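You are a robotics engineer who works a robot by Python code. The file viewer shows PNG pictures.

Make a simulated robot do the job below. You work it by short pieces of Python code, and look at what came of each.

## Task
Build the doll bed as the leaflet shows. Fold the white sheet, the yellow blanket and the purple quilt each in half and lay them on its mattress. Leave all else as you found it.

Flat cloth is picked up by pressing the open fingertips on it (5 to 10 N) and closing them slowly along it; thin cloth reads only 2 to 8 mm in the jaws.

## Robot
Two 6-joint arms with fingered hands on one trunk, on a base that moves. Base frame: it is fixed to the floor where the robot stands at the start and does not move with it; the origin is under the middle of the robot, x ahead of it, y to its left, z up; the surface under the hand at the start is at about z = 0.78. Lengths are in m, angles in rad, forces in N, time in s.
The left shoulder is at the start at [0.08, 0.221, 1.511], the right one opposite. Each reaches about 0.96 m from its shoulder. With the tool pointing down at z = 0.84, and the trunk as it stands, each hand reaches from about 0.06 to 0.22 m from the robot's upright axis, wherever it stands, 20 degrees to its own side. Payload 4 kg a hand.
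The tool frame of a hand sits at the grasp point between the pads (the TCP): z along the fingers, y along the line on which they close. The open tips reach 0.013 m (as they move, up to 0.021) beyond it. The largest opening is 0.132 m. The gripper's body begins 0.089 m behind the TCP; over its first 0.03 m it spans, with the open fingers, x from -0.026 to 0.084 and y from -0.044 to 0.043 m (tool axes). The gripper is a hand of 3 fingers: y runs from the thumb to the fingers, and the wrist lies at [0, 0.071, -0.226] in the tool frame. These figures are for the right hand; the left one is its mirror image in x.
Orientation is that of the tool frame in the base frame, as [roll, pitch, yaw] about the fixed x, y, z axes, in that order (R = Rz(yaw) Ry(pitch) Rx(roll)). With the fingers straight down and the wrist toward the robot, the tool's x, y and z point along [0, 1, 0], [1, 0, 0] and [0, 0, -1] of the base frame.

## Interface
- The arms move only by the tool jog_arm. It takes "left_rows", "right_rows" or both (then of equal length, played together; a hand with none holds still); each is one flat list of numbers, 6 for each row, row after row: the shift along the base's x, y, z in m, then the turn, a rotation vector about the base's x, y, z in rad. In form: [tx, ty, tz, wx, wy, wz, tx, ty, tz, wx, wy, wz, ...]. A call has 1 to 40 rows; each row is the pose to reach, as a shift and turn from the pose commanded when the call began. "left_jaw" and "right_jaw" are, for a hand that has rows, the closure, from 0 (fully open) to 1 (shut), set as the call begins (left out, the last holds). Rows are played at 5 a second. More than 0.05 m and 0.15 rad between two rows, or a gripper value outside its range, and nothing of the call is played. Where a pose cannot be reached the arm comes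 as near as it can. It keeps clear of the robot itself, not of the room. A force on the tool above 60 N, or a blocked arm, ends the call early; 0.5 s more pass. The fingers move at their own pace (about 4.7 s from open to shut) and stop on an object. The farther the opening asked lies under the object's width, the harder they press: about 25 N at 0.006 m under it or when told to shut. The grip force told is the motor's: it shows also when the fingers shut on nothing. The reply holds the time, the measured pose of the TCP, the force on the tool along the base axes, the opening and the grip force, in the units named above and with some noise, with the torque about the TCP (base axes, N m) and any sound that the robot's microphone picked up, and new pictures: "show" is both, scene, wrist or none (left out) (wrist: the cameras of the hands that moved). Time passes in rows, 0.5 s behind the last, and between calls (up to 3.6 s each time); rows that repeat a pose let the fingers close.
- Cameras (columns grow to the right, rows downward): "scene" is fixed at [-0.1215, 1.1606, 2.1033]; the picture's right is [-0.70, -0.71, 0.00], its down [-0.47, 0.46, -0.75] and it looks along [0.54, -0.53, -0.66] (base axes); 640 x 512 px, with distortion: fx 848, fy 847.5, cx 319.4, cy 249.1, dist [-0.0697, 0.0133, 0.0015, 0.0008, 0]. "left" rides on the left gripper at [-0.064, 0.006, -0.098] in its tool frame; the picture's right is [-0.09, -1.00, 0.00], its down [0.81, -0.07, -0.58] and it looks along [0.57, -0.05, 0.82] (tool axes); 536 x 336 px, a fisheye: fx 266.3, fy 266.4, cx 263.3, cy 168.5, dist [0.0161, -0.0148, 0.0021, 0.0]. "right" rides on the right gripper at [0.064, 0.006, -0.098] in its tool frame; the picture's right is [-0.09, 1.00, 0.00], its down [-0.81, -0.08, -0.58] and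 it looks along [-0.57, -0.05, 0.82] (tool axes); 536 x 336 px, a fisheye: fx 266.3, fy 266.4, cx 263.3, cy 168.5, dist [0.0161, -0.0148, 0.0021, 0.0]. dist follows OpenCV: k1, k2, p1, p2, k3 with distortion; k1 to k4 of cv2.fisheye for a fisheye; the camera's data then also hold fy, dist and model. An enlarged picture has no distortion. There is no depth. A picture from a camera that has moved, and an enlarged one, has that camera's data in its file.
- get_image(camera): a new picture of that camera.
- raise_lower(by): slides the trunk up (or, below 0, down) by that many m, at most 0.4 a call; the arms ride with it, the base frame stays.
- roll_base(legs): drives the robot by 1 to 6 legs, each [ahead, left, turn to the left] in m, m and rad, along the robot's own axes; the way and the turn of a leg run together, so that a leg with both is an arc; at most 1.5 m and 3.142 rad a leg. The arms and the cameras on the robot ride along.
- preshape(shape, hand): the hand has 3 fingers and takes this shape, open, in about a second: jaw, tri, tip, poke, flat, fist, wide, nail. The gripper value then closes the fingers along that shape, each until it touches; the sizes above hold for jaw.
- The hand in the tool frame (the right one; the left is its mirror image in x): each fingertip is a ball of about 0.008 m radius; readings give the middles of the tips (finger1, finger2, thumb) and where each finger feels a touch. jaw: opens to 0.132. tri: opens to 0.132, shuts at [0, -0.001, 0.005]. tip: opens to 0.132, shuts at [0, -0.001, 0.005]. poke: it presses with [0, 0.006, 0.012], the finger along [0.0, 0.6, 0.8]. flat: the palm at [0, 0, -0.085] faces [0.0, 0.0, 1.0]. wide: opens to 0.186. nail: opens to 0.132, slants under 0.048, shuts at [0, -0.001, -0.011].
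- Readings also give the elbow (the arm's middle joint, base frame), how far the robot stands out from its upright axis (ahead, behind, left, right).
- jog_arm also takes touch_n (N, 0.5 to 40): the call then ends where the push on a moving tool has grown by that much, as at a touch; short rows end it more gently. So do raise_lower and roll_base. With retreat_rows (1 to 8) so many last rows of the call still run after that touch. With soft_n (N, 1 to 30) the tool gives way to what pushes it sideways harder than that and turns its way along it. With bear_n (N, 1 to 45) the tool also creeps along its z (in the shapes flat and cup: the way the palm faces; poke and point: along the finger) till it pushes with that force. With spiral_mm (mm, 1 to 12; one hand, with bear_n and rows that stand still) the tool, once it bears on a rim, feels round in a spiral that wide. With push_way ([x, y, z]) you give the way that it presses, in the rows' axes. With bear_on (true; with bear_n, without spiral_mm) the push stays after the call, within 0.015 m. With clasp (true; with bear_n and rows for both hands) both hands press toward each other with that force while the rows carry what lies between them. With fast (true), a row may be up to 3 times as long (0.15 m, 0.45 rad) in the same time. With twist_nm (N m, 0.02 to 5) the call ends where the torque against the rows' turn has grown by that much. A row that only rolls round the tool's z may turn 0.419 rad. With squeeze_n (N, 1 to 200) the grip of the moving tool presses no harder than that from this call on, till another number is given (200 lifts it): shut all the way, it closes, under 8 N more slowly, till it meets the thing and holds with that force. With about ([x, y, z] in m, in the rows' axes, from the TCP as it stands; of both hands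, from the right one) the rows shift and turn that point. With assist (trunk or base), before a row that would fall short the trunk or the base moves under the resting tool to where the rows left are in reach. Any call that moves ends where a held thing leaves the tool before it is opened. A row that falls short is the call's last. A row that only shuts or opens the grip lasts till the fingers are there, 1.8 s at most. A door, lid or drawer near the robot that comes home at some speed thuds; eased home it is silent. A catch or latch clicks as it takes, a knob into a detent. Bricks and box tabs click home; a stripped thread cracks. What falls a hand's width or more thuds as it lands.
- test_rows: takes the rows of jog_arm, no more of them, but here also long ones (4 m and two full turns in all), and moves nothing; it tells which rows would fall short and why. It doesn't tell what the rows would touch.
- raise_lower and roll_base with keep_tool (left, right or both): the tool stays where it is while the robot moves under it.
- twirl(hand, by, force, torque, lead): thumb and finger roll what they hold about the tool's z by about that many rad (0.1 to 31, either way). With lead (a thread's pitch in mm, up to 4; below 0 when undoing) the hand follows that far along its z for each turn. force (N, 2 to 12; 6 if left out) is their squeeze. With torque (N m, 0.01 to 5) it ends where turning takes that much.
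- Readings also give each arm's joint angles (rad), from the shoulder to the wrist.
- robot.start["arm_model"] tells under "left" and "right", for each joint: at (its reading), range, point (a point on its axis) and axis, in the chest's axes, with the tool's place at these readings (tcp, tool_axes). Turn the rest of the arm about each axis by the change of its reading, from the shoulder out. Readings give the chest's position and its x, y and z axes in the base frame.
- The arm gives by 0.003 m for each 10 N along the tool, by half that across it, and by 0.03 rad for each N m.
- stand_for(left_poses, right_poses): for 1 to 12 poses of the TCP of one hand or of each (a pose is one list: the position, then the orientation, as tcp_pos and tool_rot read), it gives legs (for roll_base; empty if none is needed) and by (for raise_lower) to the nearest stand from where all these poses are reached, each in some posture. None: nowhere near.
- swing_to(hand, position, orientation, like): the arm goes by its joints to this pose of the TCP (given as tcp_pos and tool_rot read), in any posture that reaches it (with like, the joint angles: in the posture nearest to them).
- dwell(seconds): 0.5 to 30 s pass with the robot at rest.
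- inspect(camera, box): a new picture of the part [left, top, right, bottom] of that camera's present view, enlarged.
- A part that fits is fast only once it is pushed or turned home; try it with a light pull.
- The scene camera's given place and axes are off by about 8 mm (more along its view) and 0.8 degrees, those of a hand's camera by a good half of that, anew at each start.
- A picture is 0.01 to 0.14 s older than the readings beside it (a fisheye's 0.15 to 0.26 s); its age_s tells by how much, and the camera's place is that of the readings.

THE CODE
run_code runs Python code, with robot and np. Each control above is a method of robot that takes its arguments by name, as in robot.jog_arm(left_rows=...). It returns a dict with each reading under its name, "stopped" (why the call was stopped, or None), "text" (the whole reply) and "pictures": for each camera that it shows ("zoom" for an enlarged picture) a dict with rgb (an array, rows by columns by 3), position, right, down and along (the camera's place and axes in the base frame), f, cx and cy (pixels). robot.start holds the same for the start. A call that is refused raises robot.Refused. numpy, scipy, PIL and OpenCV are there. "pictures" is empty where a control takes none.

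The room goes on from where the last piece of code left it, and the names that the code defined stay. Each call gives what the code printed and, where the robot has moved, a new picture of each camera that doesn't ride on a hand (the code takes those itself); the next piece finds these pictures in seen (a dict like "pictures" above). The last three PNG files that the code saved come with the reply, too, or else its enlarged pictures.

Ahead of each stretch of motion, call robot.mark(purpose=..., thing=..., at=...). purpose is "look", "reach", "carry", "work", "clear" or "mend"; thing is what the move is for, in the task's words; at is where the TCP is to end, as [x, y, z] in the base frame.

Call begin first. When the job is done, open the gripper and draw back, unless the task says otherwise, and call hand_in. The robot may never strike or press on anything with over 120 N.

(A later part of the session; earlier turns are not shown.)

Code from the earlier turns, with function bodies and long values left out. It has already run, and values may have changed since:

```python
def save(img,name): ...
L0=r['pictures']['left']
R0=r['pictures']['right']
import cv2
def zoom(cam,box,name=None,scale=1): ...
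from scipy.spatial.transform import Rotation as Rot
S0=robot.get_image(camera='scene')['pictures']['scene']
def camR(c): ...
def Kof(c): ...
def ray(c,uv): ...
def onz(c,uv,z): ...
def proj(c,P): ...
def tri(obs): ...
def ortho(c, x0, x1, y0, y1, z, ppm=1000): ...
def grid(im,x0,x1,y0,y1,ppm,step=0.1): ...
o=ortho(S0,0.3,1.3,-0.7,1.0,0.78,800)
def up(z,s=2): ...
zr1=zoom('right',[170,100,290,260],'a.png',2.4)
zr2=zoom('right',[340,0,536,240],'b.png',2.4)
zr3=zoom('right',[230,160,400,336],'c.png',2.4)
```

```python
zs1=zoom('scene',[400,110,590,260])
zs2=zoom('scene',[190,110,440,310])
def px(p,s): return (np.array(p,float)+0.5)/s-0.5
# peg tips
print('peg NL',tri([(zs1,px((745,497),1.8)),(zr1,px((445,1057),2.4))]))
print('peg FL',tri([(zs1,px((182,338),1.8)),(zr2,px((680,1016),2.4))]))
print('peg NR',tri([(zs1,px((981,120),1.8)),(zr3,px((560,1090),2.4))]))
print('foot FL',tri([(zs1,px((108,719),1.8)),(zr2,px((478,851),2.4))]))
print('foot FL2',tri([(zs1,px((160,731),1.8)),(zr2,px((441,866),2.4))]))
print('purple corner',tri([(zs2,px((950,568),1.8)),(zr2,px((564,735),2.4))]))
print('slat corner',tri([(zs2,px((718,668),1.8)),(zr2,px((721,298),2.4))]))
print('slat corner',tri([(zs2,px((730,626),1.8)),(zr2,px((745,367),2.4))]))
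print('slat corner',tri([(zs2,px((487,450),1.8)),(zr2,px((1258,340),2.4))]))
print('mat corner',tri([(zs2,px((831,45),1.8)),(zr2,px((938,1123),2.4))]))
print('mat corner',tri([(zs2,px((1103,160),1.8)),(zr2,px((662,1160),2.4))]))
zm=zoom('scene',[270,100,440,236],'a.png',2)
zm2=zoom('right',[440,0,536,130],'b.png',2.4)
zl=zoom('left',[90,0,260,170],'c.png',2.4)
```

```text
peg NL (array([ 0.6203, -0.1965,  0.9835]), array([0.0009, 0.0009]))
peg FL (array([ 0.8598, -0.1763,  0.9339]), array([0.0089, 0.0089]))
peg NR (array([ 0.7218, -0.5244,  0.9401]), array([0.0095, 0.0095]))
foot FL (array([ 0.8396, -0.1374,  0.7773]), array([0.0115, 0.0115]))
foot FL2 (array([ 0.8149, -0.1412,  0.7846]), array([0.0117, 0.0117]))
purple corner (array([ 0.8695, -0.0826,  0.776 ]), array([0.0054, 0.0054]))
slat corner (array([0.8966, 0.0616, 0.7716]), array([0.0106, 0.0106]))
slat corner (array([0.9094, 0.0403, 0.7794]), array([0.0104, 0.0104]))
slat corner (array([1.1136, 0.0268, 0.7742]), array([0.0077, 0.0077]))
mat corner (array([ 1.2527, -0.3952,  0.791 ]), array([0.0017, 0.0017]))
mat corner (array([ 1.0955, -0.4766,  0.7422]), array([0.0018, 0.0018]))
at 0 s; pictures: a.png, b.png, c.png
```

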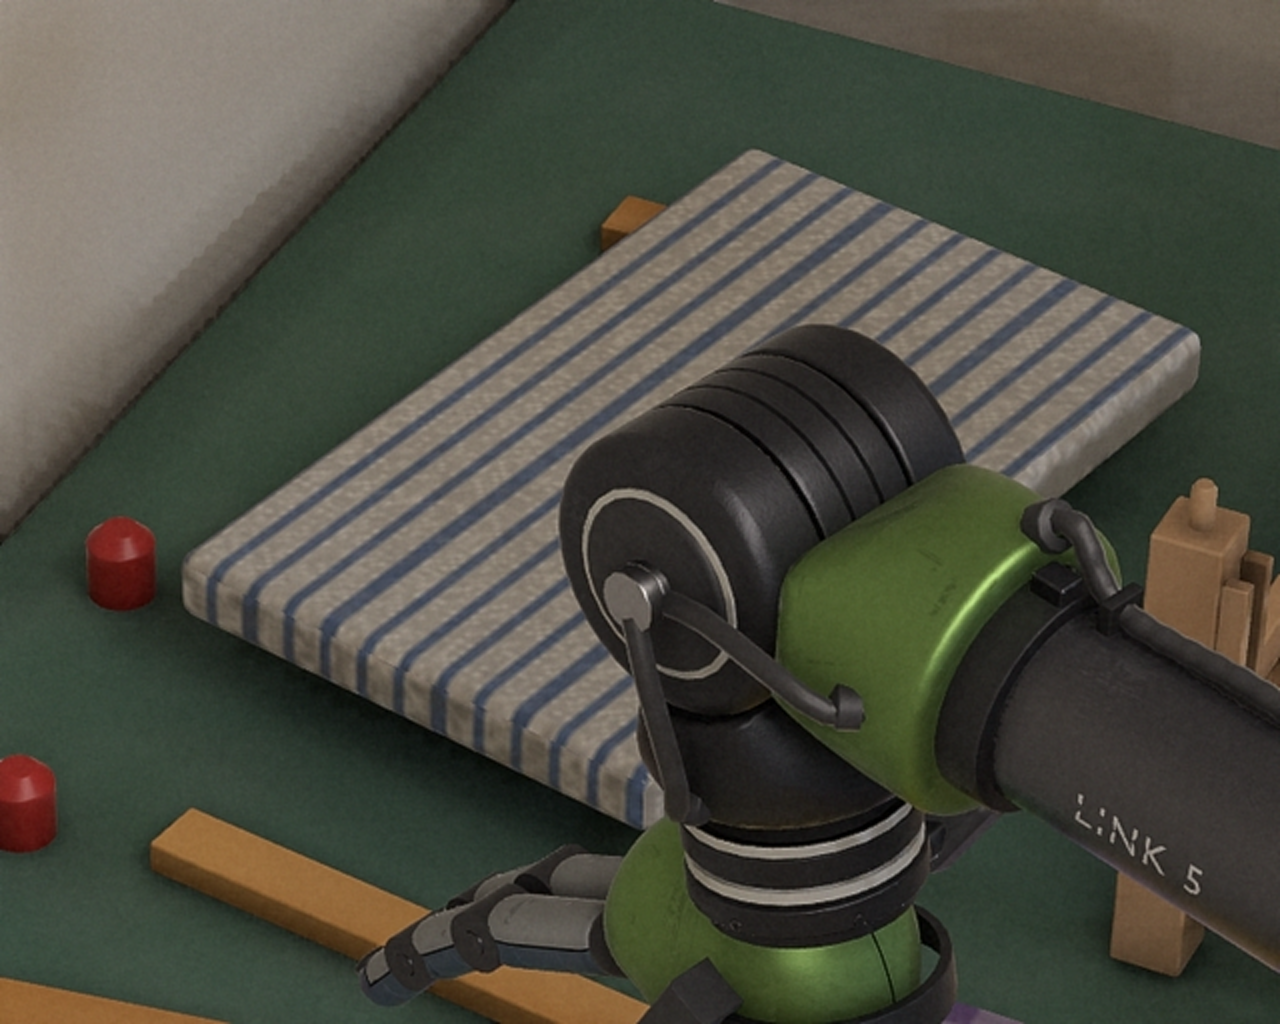

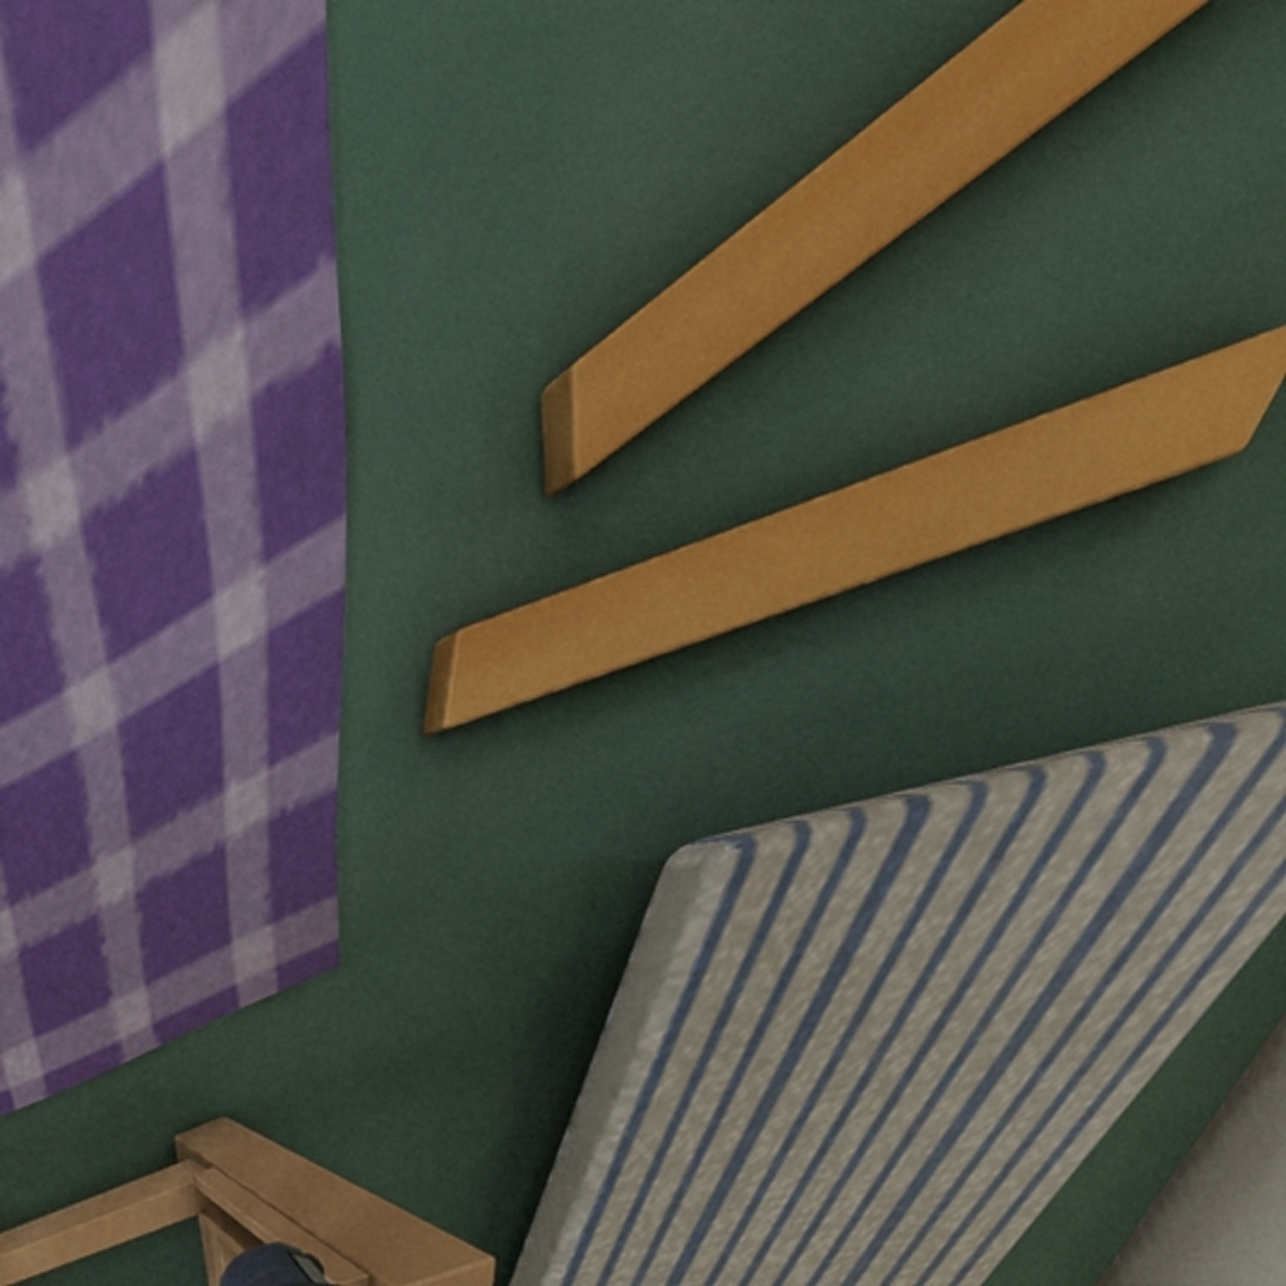

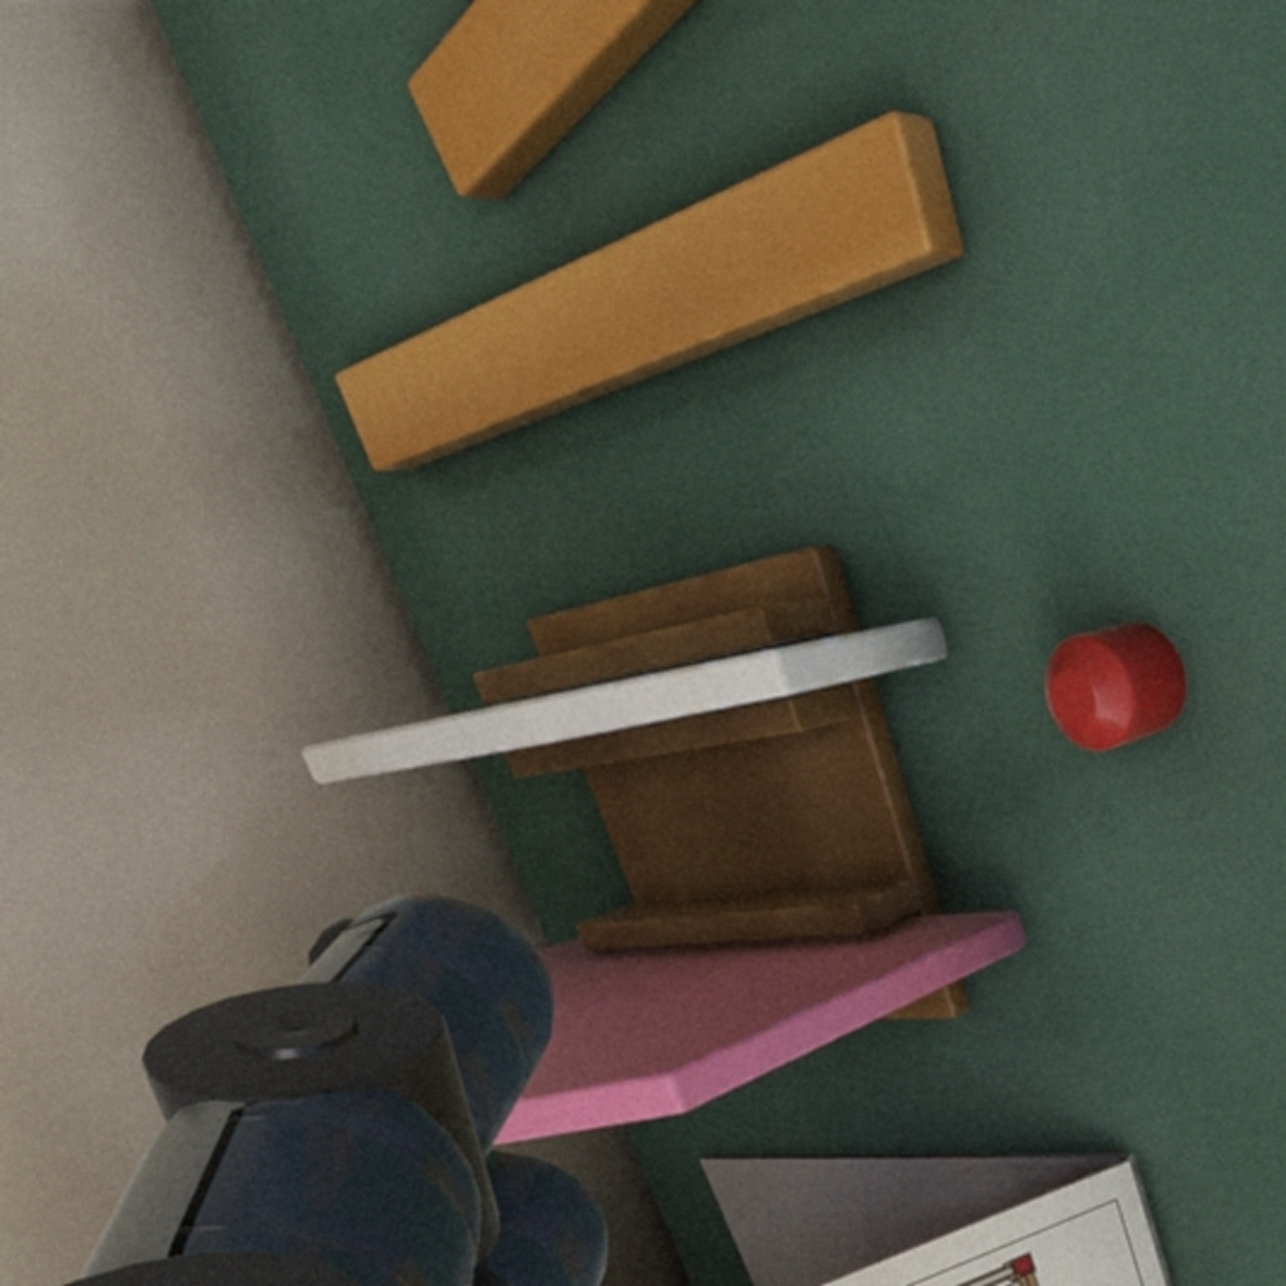

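```python
st=robot.start
def toolR(rpy): return Rot.from_euler('xyz',rpy).as_matrix()
def tips(st,h):
    return np.array(st[h+'_tcp_pos'])+np.array(st[h+'_fingertips'])@toolR(st[h+'_tool_rot']).T
def mark(z,pts,s=2,r=None,col=(255,255,0),im=None):
    if im is None: im=up(z,s).copy()
    for P in np.array(pts).reshape(-1,3):
        uv=(proj(z,P)+0.5)*s-0.5
        if np.all(np.abs(uv)<1e4):
            rad=3 if r is None else int(round(r*z['f']*s/np.dot(P-z['position'],z['along'])))
            cv2.circle(im,tuple(int(round(a)) for a in uv),rad,col,1,cv2.LINE_AA)
    return im
zt1=zoom('scene',[430,130,536,215])
zt2=zoom('scene',[305,205,411,290])
save(mark(zt1,tips(st,'right'),2,0.008),'a.png')
save(mark(zt2,tips(st,'left'),2,0.008),'b.png')
zt3=zoom('scene',[195,290,480,512],'c.png',2)
```

```text
at 0 s; pictures: a.png, b.png, c.png
```

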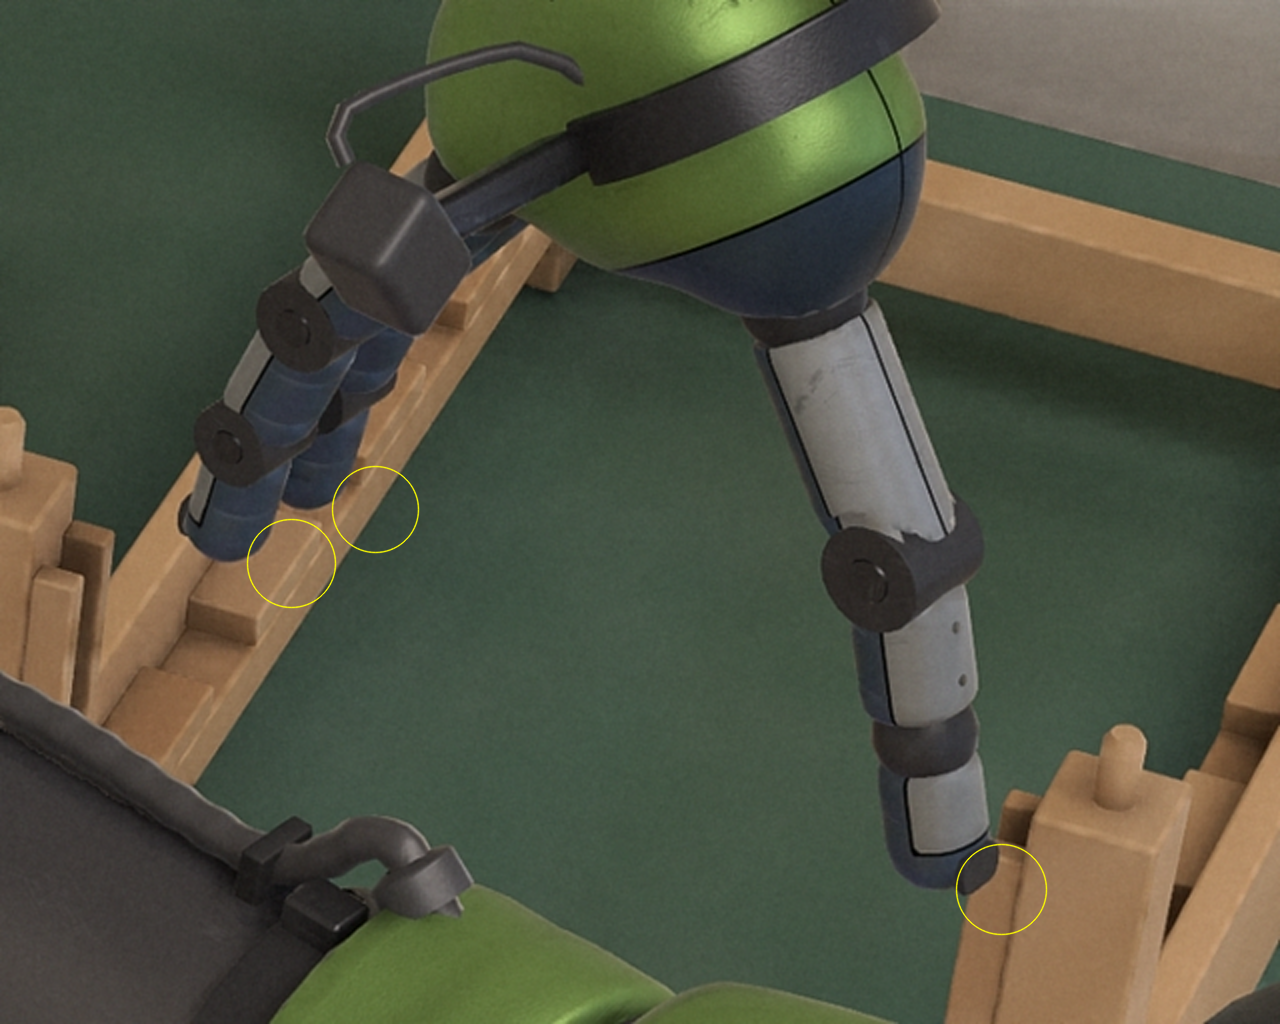

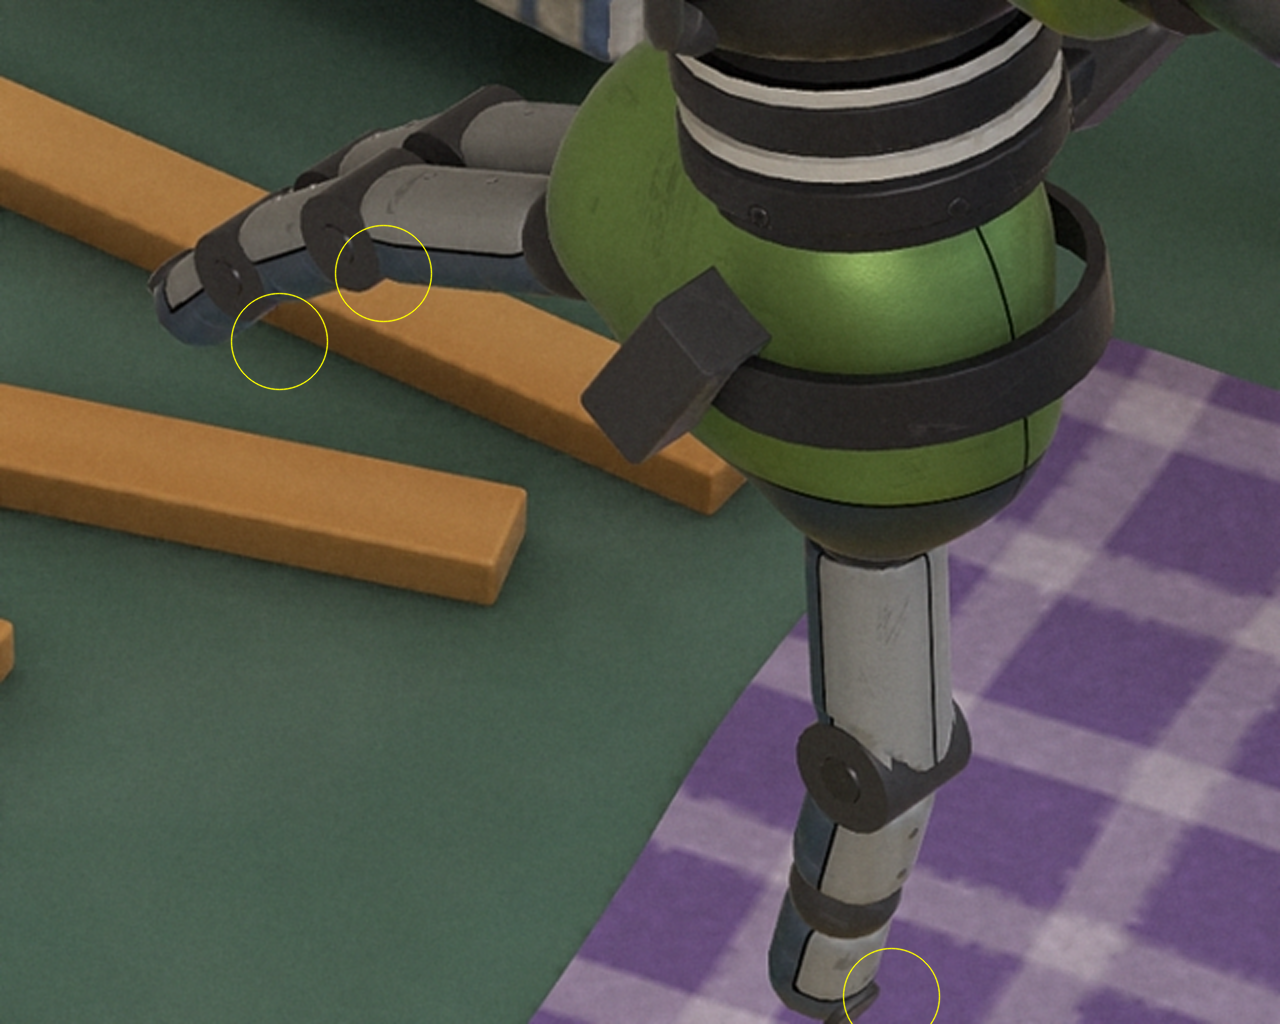

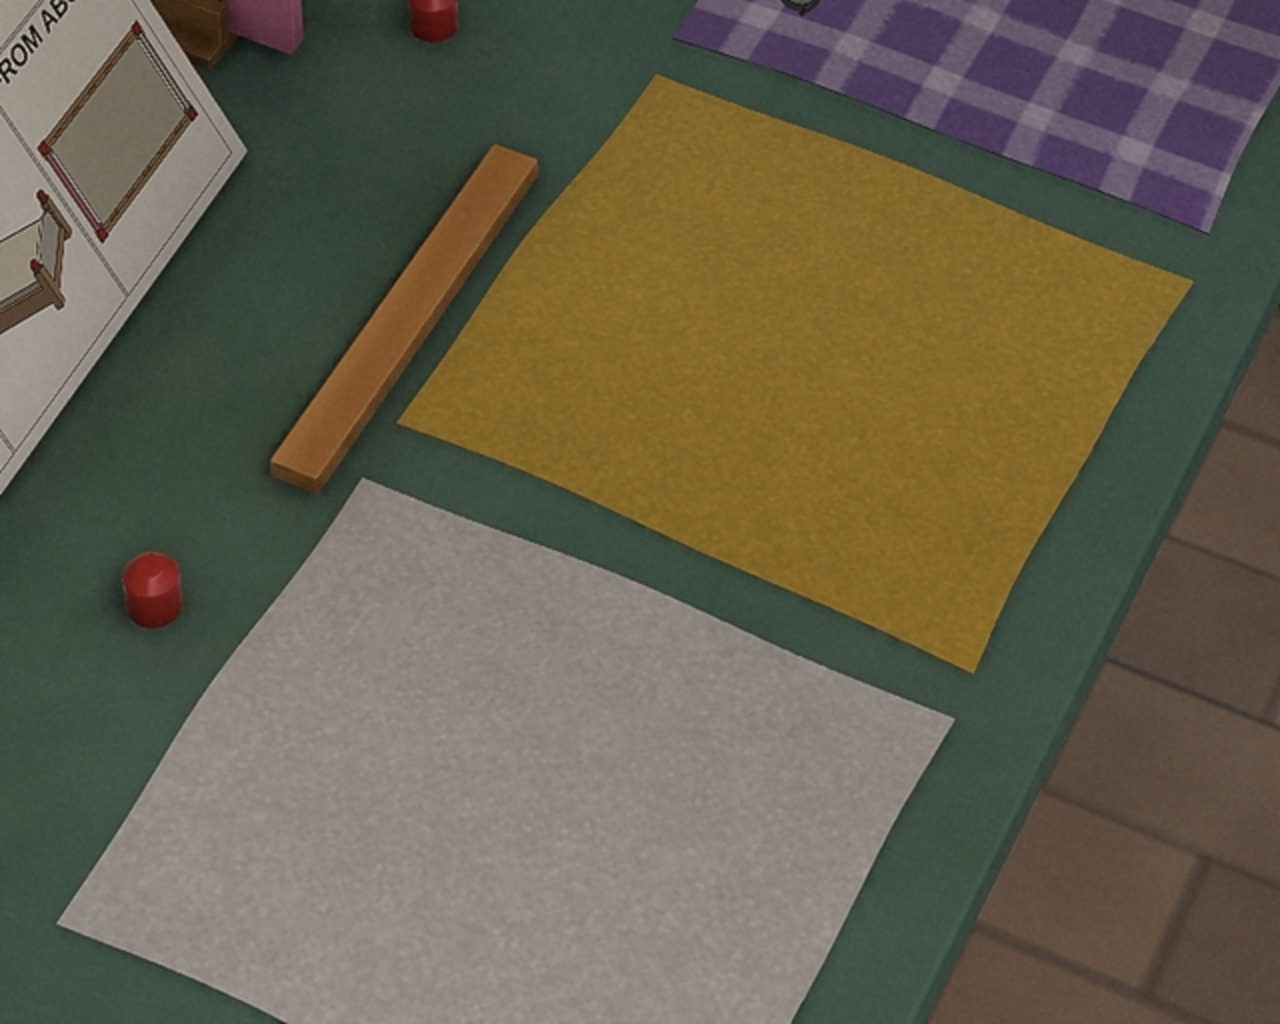

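```python
zt4=zoom('right',[70,60,460,280]); save(mark(zt4,tips(st,'right'),2.4,0.008),'a.png')
zt5=zoom('left',[80,20,460,300]); save(mark(zt5,tips(st,'left'),2.4,0.008),'b.png')
zt6=zoom('left',[260,0,536,336],'c.png',2.4)
```

```text
at 0 s; pictures: a.png, b.png, c.png
```

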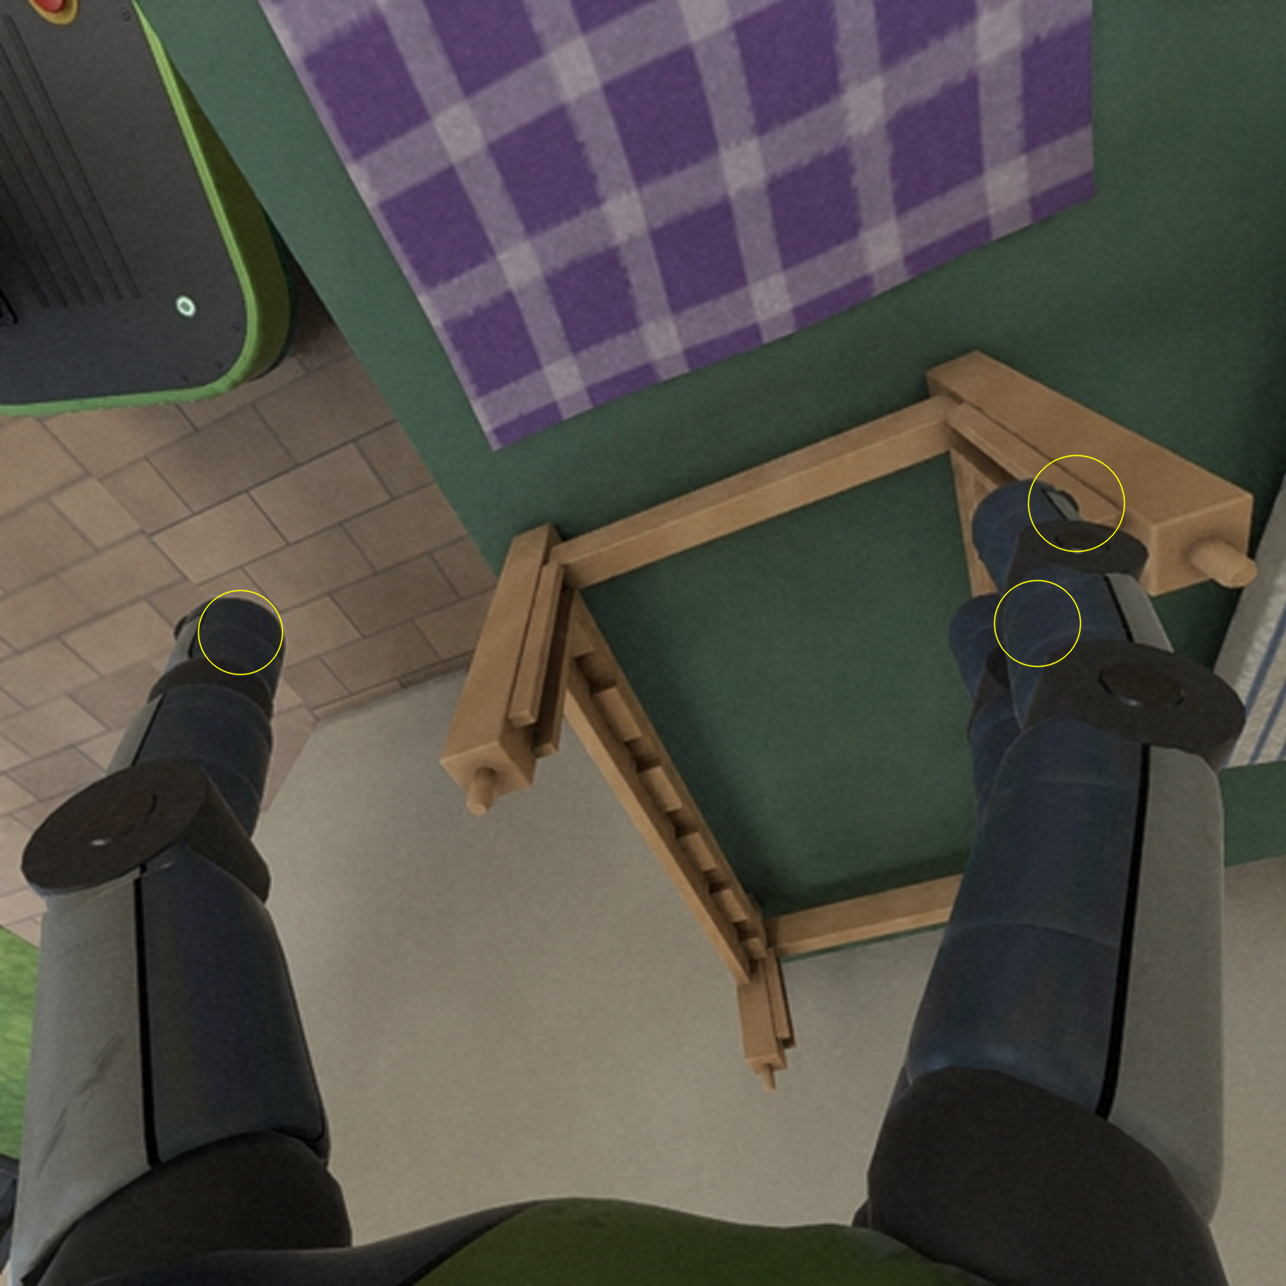

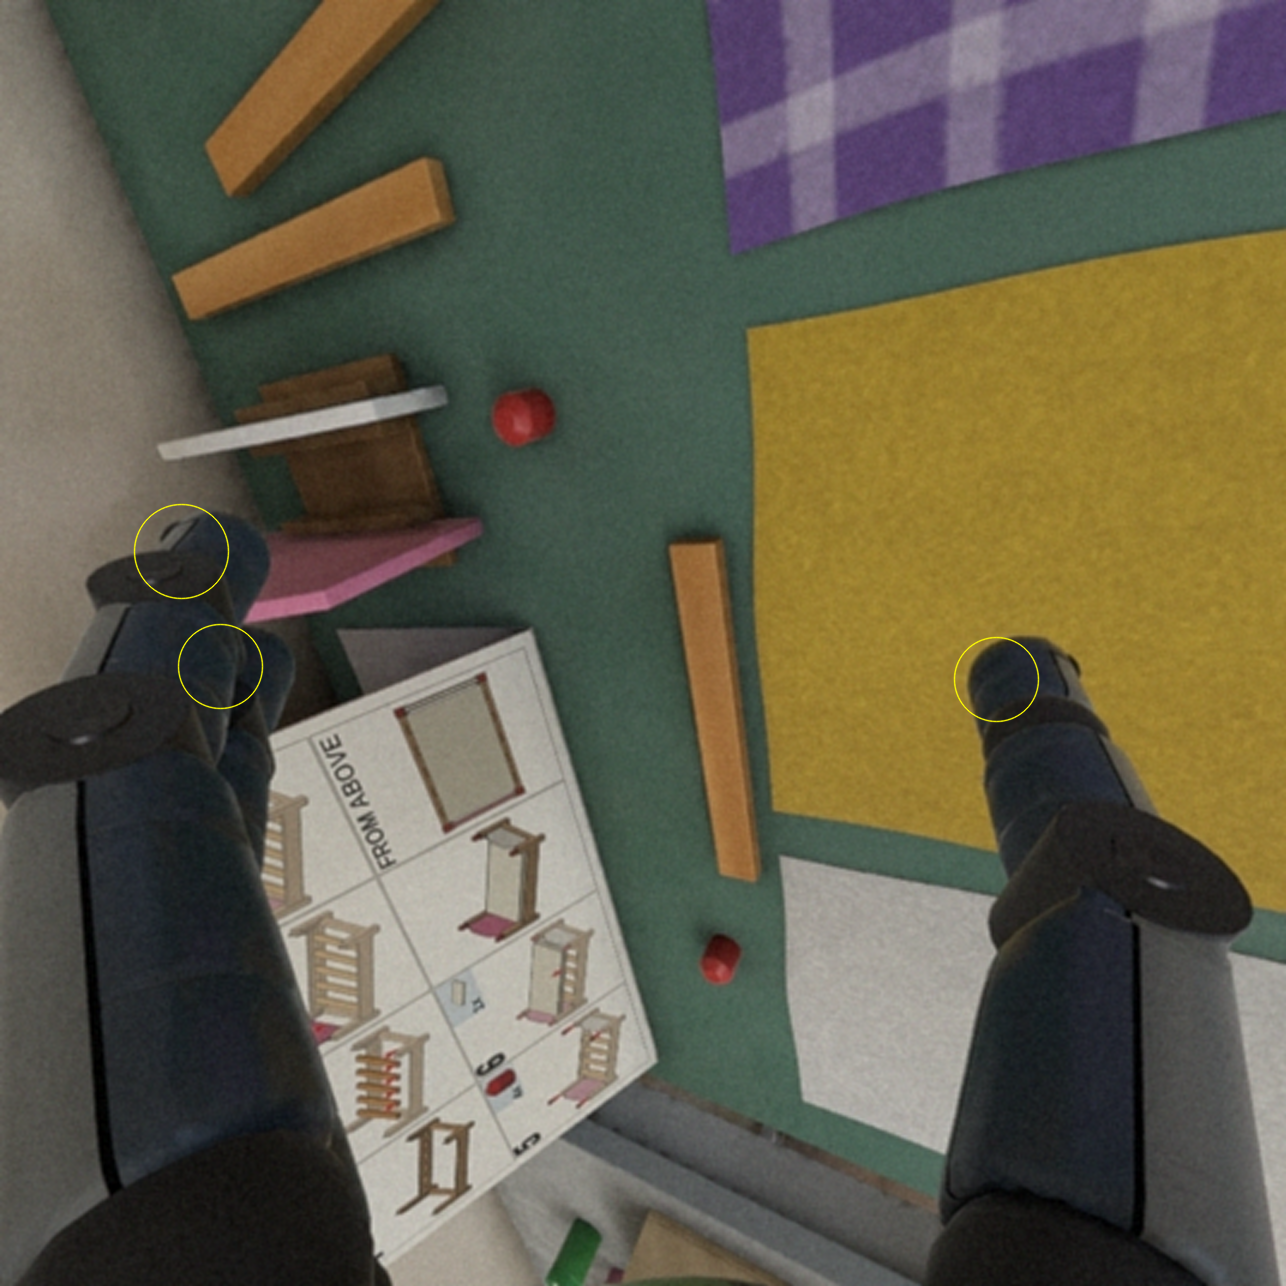

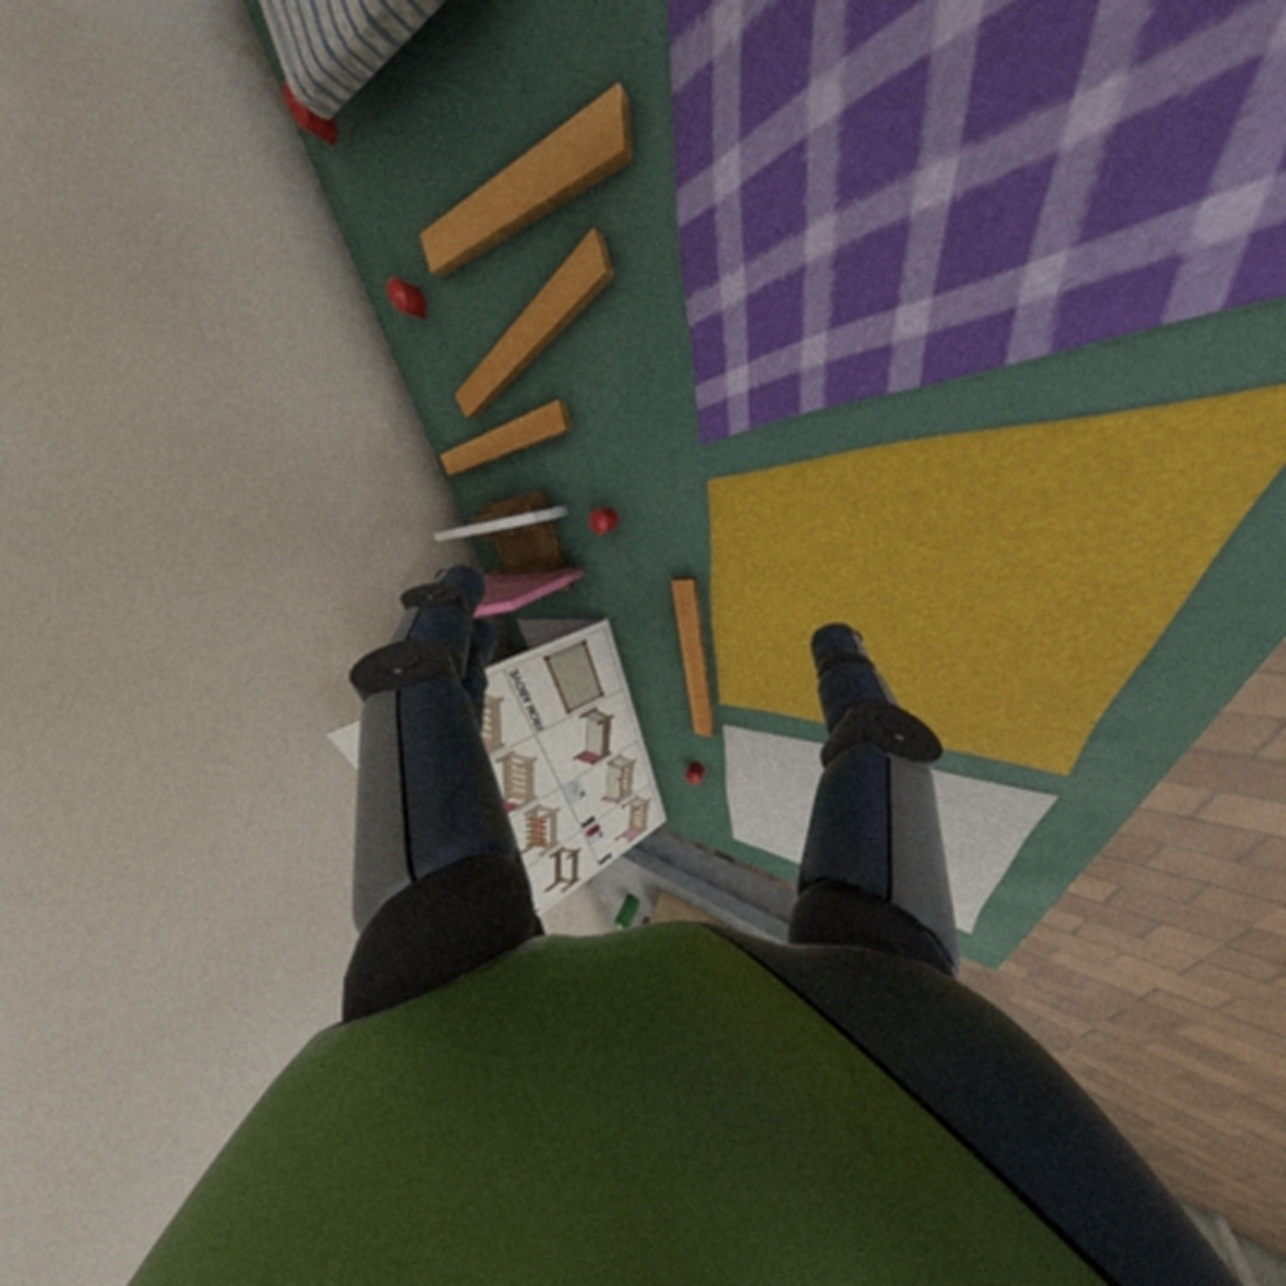

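```python
from scipy.optimize import least_squares
COR={'scene':np.zeros(6),'left':np.zeros(6),'right':np.zeros(6)}
def tag(z,cam): z['cam']=cam; return z
for z in (S0,zs1,zs2,zm,zt1,zt2,zt3): tag(z,'scene')
for z in (R0,zr1,zr2,zr3,zm2,zt4): tag(z,'right')
for z in (L0,zl,zt5,zt6): tag(z,'left')
def fix(z,cor=None):
    c=(cor or COR)[z['cam']]
    R=camR(z); R2=Rot.from_rotvec(c[:3]).as_matrix()@R
    o=dict(z); o['position']=np.array(z['position'])+R.T@c[3:]; o['right'],o['down'],o['along']=R2
    return o
_zoom=zoom
def zoom(cam,box,name=None,scale=1):
    r=robot.inspect(camera=cam,box=[int(b) for b in box]); z=tag(r['pictures']['zoom'],cam)
    if name: save(up(z,scale),name)
    return z
OBS=[]  # (name,z,uv,sigma_px)
def ob(z,s,sig=1.0,**pts):
    for k,p in pts.items(): OBS.append((k,z,px(p,s),sig))
KNOWN={}
tr=tips(st,'right');tl=tips(st,'left')
KNOWN.update(r1=tr[0],r2=tr[1],rt=tr[2],l1=tl[0],l2=tl[1],lt=tl[2])
ob(zt1,2,3,r1=(231,516),r2=(315,465),rt=(937,842))
ob(zt2,2,3,l2=(201,298),lt=(822,970))
ob(zt4,2.4,3,r1=(1027,528),r2=(995,640),rt=(236,643))
ob(zt5,2.4,3,l1=(217,563),l2=(250,672),lt=(1018,684))
ob(zt3,2,1,P_FL=(674,40),P_NL=(1210,233),Y_FR=(656,74),Y_NR=(1193,282),Y_NL=(975,673),Y_FL=(397,423),W_FR=(362,478),W_NR=(955,718),W_FL=(57,922),leaf=(246,151))
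ob(zt5,2.4,1,P_FL=(732,254),Y_FR=(747,329),Y_FL=(773,810),W_FR=(779,855),W_FL=(803,1100),leaf=(531,630))
ob(zt6,2.4,1,Y_NL=(1068,774),W_NR=(1057,797),W_NL=(972,933))
ob(zt3,2,1,sD1=(497,145),sD2=(538,159),sD3=(271,460))
ob(zt5,2.4,1,sD1=(669,545),sD2=(718,542),sD3=(721,875))
# slat B (middle), slat A (next to mattress), slat C (next to rack)
ob(zs2,1.8,1,sB_nlb=(718,668),sB_nrt=(730,626),sA_frt=(487,450),sA_flt=(461,472),sB_frt=(333,547),sB_flt=(318,569),sC_nrt=(535,677),sC_nlb=(514,719),sC_frt=(167,553))
ob(zm2,2.4,1,sB_nlb=(542,391),sB_nrt=(577,476),sA_frt=(1246,448),sA_nlb=(434,643),P_FR=(337,968),footFL1=(226,1118),footFL2=(176,1137))
ob(zl,2.4,1,sB_frt=(408,83),sB_flt=(461,196),sC_nrt=(895,112),sC_nlb=(963,254),sC_frt=(335,375))
ob(zt6,2.4,1,sA_frt=(420,234),sA_flt=(432,274),sA_nlb=(630,162),sB_nlb=(613,273))
ob(zt2,2,1,sA_nlb=(710,515),sB_nlb=(493,604),sB_nrt=(526,491))
ob(zs1,1.8,1,footFL1=(108,719),footFL2=(160,731),pegNL=(745,499),pegFL=(182,340),pegNR=(981,123))
ob(zr1,2.4,1,pegNL=(445,1057)); ob(zt4,2.4,1,pegFL=(1246,572),P_NR=(497,450),P_FR=(1094,197)); ob(zr3,2.4,1,pegNR=(560,1088))
ob(zs1,1.8,1,tabNR=(1061,291))
PLANE={k:0.001 for k in ['P_FL','P_NL','P_NR','P_FR','Y_FR','Y_NR','Y_NL','Y_FL','W_FR','W_NR','W_FL','W_NL']}
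PLANE.update({k:0.0 for k in ['sB_nlb','sC_nlb','sA_nlb','footFL1','footFL2','tabNR']})
PTS={}; ZT=0.78
def ba(verbose=True,extra=None):
    global ZT
    names=sorted({o[0] for o in OBS}-set(KNOWN))
    for n in names:
        if n not in PTS:
            oo=[(fix(o[1]),o[2]) for o in OBS if o[0]==n]
            PTS[n]=onz(oo[0][0],oo[0][1],0.78) if n in PLANE else tri(oo)[0]
    idx={n:i for i,n in enumerate(names)}
    pre=[(n,z['cam'],camR(z),np.array(z['position']),(np.array(uv)-[z['cx'],z['cy']])/z['f'],z['f']/sg) for n,z,uv,sg in OBS]
    cams=['scene','left','right']
    def f(x):
        cor={c:x[6*i:6*i+6] for i,c in enumerate(cams)}; dR={c:Rot.from_rotvec(cor[c][:3]).as_matrix() for c in cams}
        P=x[19:].reshape(-1,3); r=[]
        for n,c,R,p,nuv,w in pre:
            X=KNOWN[n] if n in KNOWN else P[idx[n]]
            q=dR[c]@(R@(X-p)-cor[c][3:]); r+=list((q[:2]/q[2]-nuv)*w)
        for n in names:
            if n in PLANE: r.append((P[idx[n],2]-x[18]-PLANE[n])/0.0007)
        r+=list(cor['scene']/([0.012]*3+[0.008,0.008,0.015]))
        for c in cams[1:]: r+=list(cor[c]/([0.007]*3+[0.004]*3))
        r.append((x[18]-ZPRIOR[0])/ZPRIOR[1])
        return np.array(r)
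    x0=np.r_[np.concatenate([COR[c] for c in cams]),ZT,np.concatenate([PTS[n] for n in names])]
    s=least_squares(f,x0,loss='soft_l1',x_scale=0.01)
    x=s.x
    for i,c in enumerate(cams): COR[c]=x[6*i:6*i+6]
    ZT=x[18]
    for n in names: PTS[n]=x[19+3*idx[n]:22+3*idx[n]]
    cov=np.sqrt(np.diag(np.linalg.pinv(s.jac.T@s.jac)))
    print(COR,ZT); print('sd',cov[:19])
    r=f(x)[:2*len(OBS)].reshape(-1,2)
    print('rms',np.sqrt((r**2).mean()))
    for o,e in zip(OBS,r):
        if np.linalg.norm(e)>2: print('  big',o[0],o[1]['cam'],e)
    if verbose:
        for n in names: print(n,PTS[n])
ZPRIOR=(0.78,0.01)
ba()
```

```text
{'scene': array([ 0.002 , -0.0063, -0.0027,  0.0021,  0.0026,  0.0173]), 'left': array([ 0.0033,  0.001 , -0.0004, -0.0047, -0.0015, -0.0018]), 'right': array([-0.    , -0.0011,  0.0012,  0.0045, -0.0026, -0.0062])} 0.779757193774496
sd [0.0027 0.0032 0.0022 0.0053 0.0049 0.007  0.0036 0.0036 0.0026 0.001  0.0009 0.0009 0.0037 0.0043 0.0035 0.0011 0.0009 0.0011 0.0016]
rms 0.3987280011088807
P_FL [0.7929 0.1619 0.7806]
P_FR [ 0.8684 -0.0783  0.7808]
P_NL [0.5252 0.0777 0.7808]
P_NR [ 0.602  -0.1602  0.7808]
W_FL [0.619  0.6959 0.7808]
W_FR [0.6984 0.459  0.7807]
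W_NL [0.3515 0.6079 0.7808]
W_NR [0.4317 0.3707 0.7809]
Y_FL [0.7103 0.4267 0.7807]
Y_FR [0.7815 0.1862 0.7808]
Y_NL [0.4407 0.3472 0.7807]
Y_NR [0.5118 0.1078 0.7808]
footFL1 [ 0.8336 -0.135   0.7797]
footFL2 [ 0.8127 -0.1427  0.78  ]
leaf [0.8813 0.3653 0.7838]
pegFL [ 0.825  -0.1462  0.9649]
pegNL [ 0.616  -0.2144  0.9656]
pegNR [ 0.7254 -0.5545  0.9218]
sA_flt [1.0842 0.0544 0.7907]
sA_frt [1.0902 0.0298 0.7897]
sA_nlb [0.8742 0.0134 0.7796]
sB_flt [1.0765 0.1634 0.7898]
sB_frt [1.0883 0.1428 0.7888]
sB_nlb [0.886  0.0624 0.7798]
sB_nrt [0.8968 0.0425 0.7899]
sC_frt [1.1453 0.2078 0.7888]
sC_nlb [0.9316 0.1626 0.7798]
sC_nrt [0.939  0.1406 0.79  ]
sD1 [0.7958 0.2817 0.7905]
sD2 [0.7742 0.2741 0.7903]
sD3 [0.727  0.4862 0.7914]
tabNR [ 0.7262 -0.6695  0.7798]
at 0 s; pictures: none, as the robot has not moved
```

```python
A=np.radians(17.6)
U=np.array([np.cos(A),np.sin(A),0]);V=np.array([-np.sin(A),np.cos(A),0]);Z=np.array([0,0,1.])
TB=np.array([U,V,Z])
def T(p): return np.array(p)@TB.T
def B(t): return np.array(t,float)@TB
for n in PTS: print(n,T(PTS[n]))
def box_at(camname,P,half,ref=None):
    c=ref or robot.get_image(camera=camname)['pictures'][camname]
    c=fix(tag(c,camname)); uv=proj(c,P); d=np.linalg.norm(np.array(P)-c['position'])
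    h=half/d*c['f']; H,W=c['rgb'].shape[:2]
    hx=h*(1.25 if camname=='scene' else 1)
    return [max(0,uv[0]-hx),max(0,uv[1]-h),min(W,uv[0]+hx),min(H,uv[1]+h)]
def look(camname,P,half,name=None,s=2):
    return zoom(camname,box_at(camname,P,half),name,s)
zm3=zoom('right',[430,120,520,230],'a.png',2.4)
zb=zoom('scene',[185,215,305,311],'b.png',2)
zm4=zoom('left',[100,0,200,40],'c.png',2.4)
print(T(onz(fix(zm),px((751,149),2),0.81)),T(onz(fix(zm),px((1199,337),2),0.81)),T(onz(fix(zm),px((184,560),2),0.81)),T(onz(fix(zm),px((650,790),2),0.81)))
```

```text
P_FL [ 0.8047 -0.0855  0.7806]
P_FR [ 0.804  -0.3372  0.7808]
P_NL [ 0.5241 -0.0848  0.7808]
P_NR [ 0.5254 -0.3347  0.7808]
W_FL [0.8005 0.4762 0.7808]
W_FR [0.8044 0.2263 0.7807]
W_NL [0.5188 0.4731 0.7808]
W_NR [0.5236 0.2228 0.7809]
Y_FL [0.8061 0.192  0.7807]
Y_FR [ 0.8013 -0.0588  0.7808]
Y_NL [0.5251 0.1977 0.7807]
Y_NR [ 0.5205 -0.052   0.7808]
footFL1 [ 0.7537 -0.3808  0.7797]
footFL2 [ 0.7315 -0.3817  0.78  ]
leaf [0.9505 0.0817 0.7838]
pegFL [ 0.7422 -0.3888  0.9649]
pegNL [ 0.5224 -0.3906  0.9656]
pegNR [ 0.5238 -0.7479  0.9218]
sA_flt [ 1.0499 -0.276   0.7907]
sA_frt [ 1.0482 -0.3013  0.7897]
sA_nlb [ 0.8374 -0.2516  0.7796]
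sB_flt [ 1.0756 -0.1698  0.7898]
sB_frt [ 1.0805 -0.193   0.7888]
sB_nlb [ 0.8634 -0.2084  0.7798]
sB_nrt [ 0.8677 -0.2307  0.7899]
sC_frt [ 1.1545 -0.1482  0.7888]
sC_nlb [ 0.9371 -0.1267  0.7798]
sC_nrt [ 0.9375 -0.1499  0.79  ]
sD1 [0.8437 0.0279 0.7905]
sD2 [0.8208 0.0272 0.7903]
sD3 [0.8399 0.2436 0.7914]
tabNR [ 0.4898 -0.8578  0.7798]
[ 1.0409 -0.7201  0.81  ] [ 0.8472 -0.6822  0.81  ] [ 1.1031 -0.3963  0.81  ] [ 0.9078 -0.3558  0.81  ]
at 0 s; pictures: a.png, b.png, c.png
```

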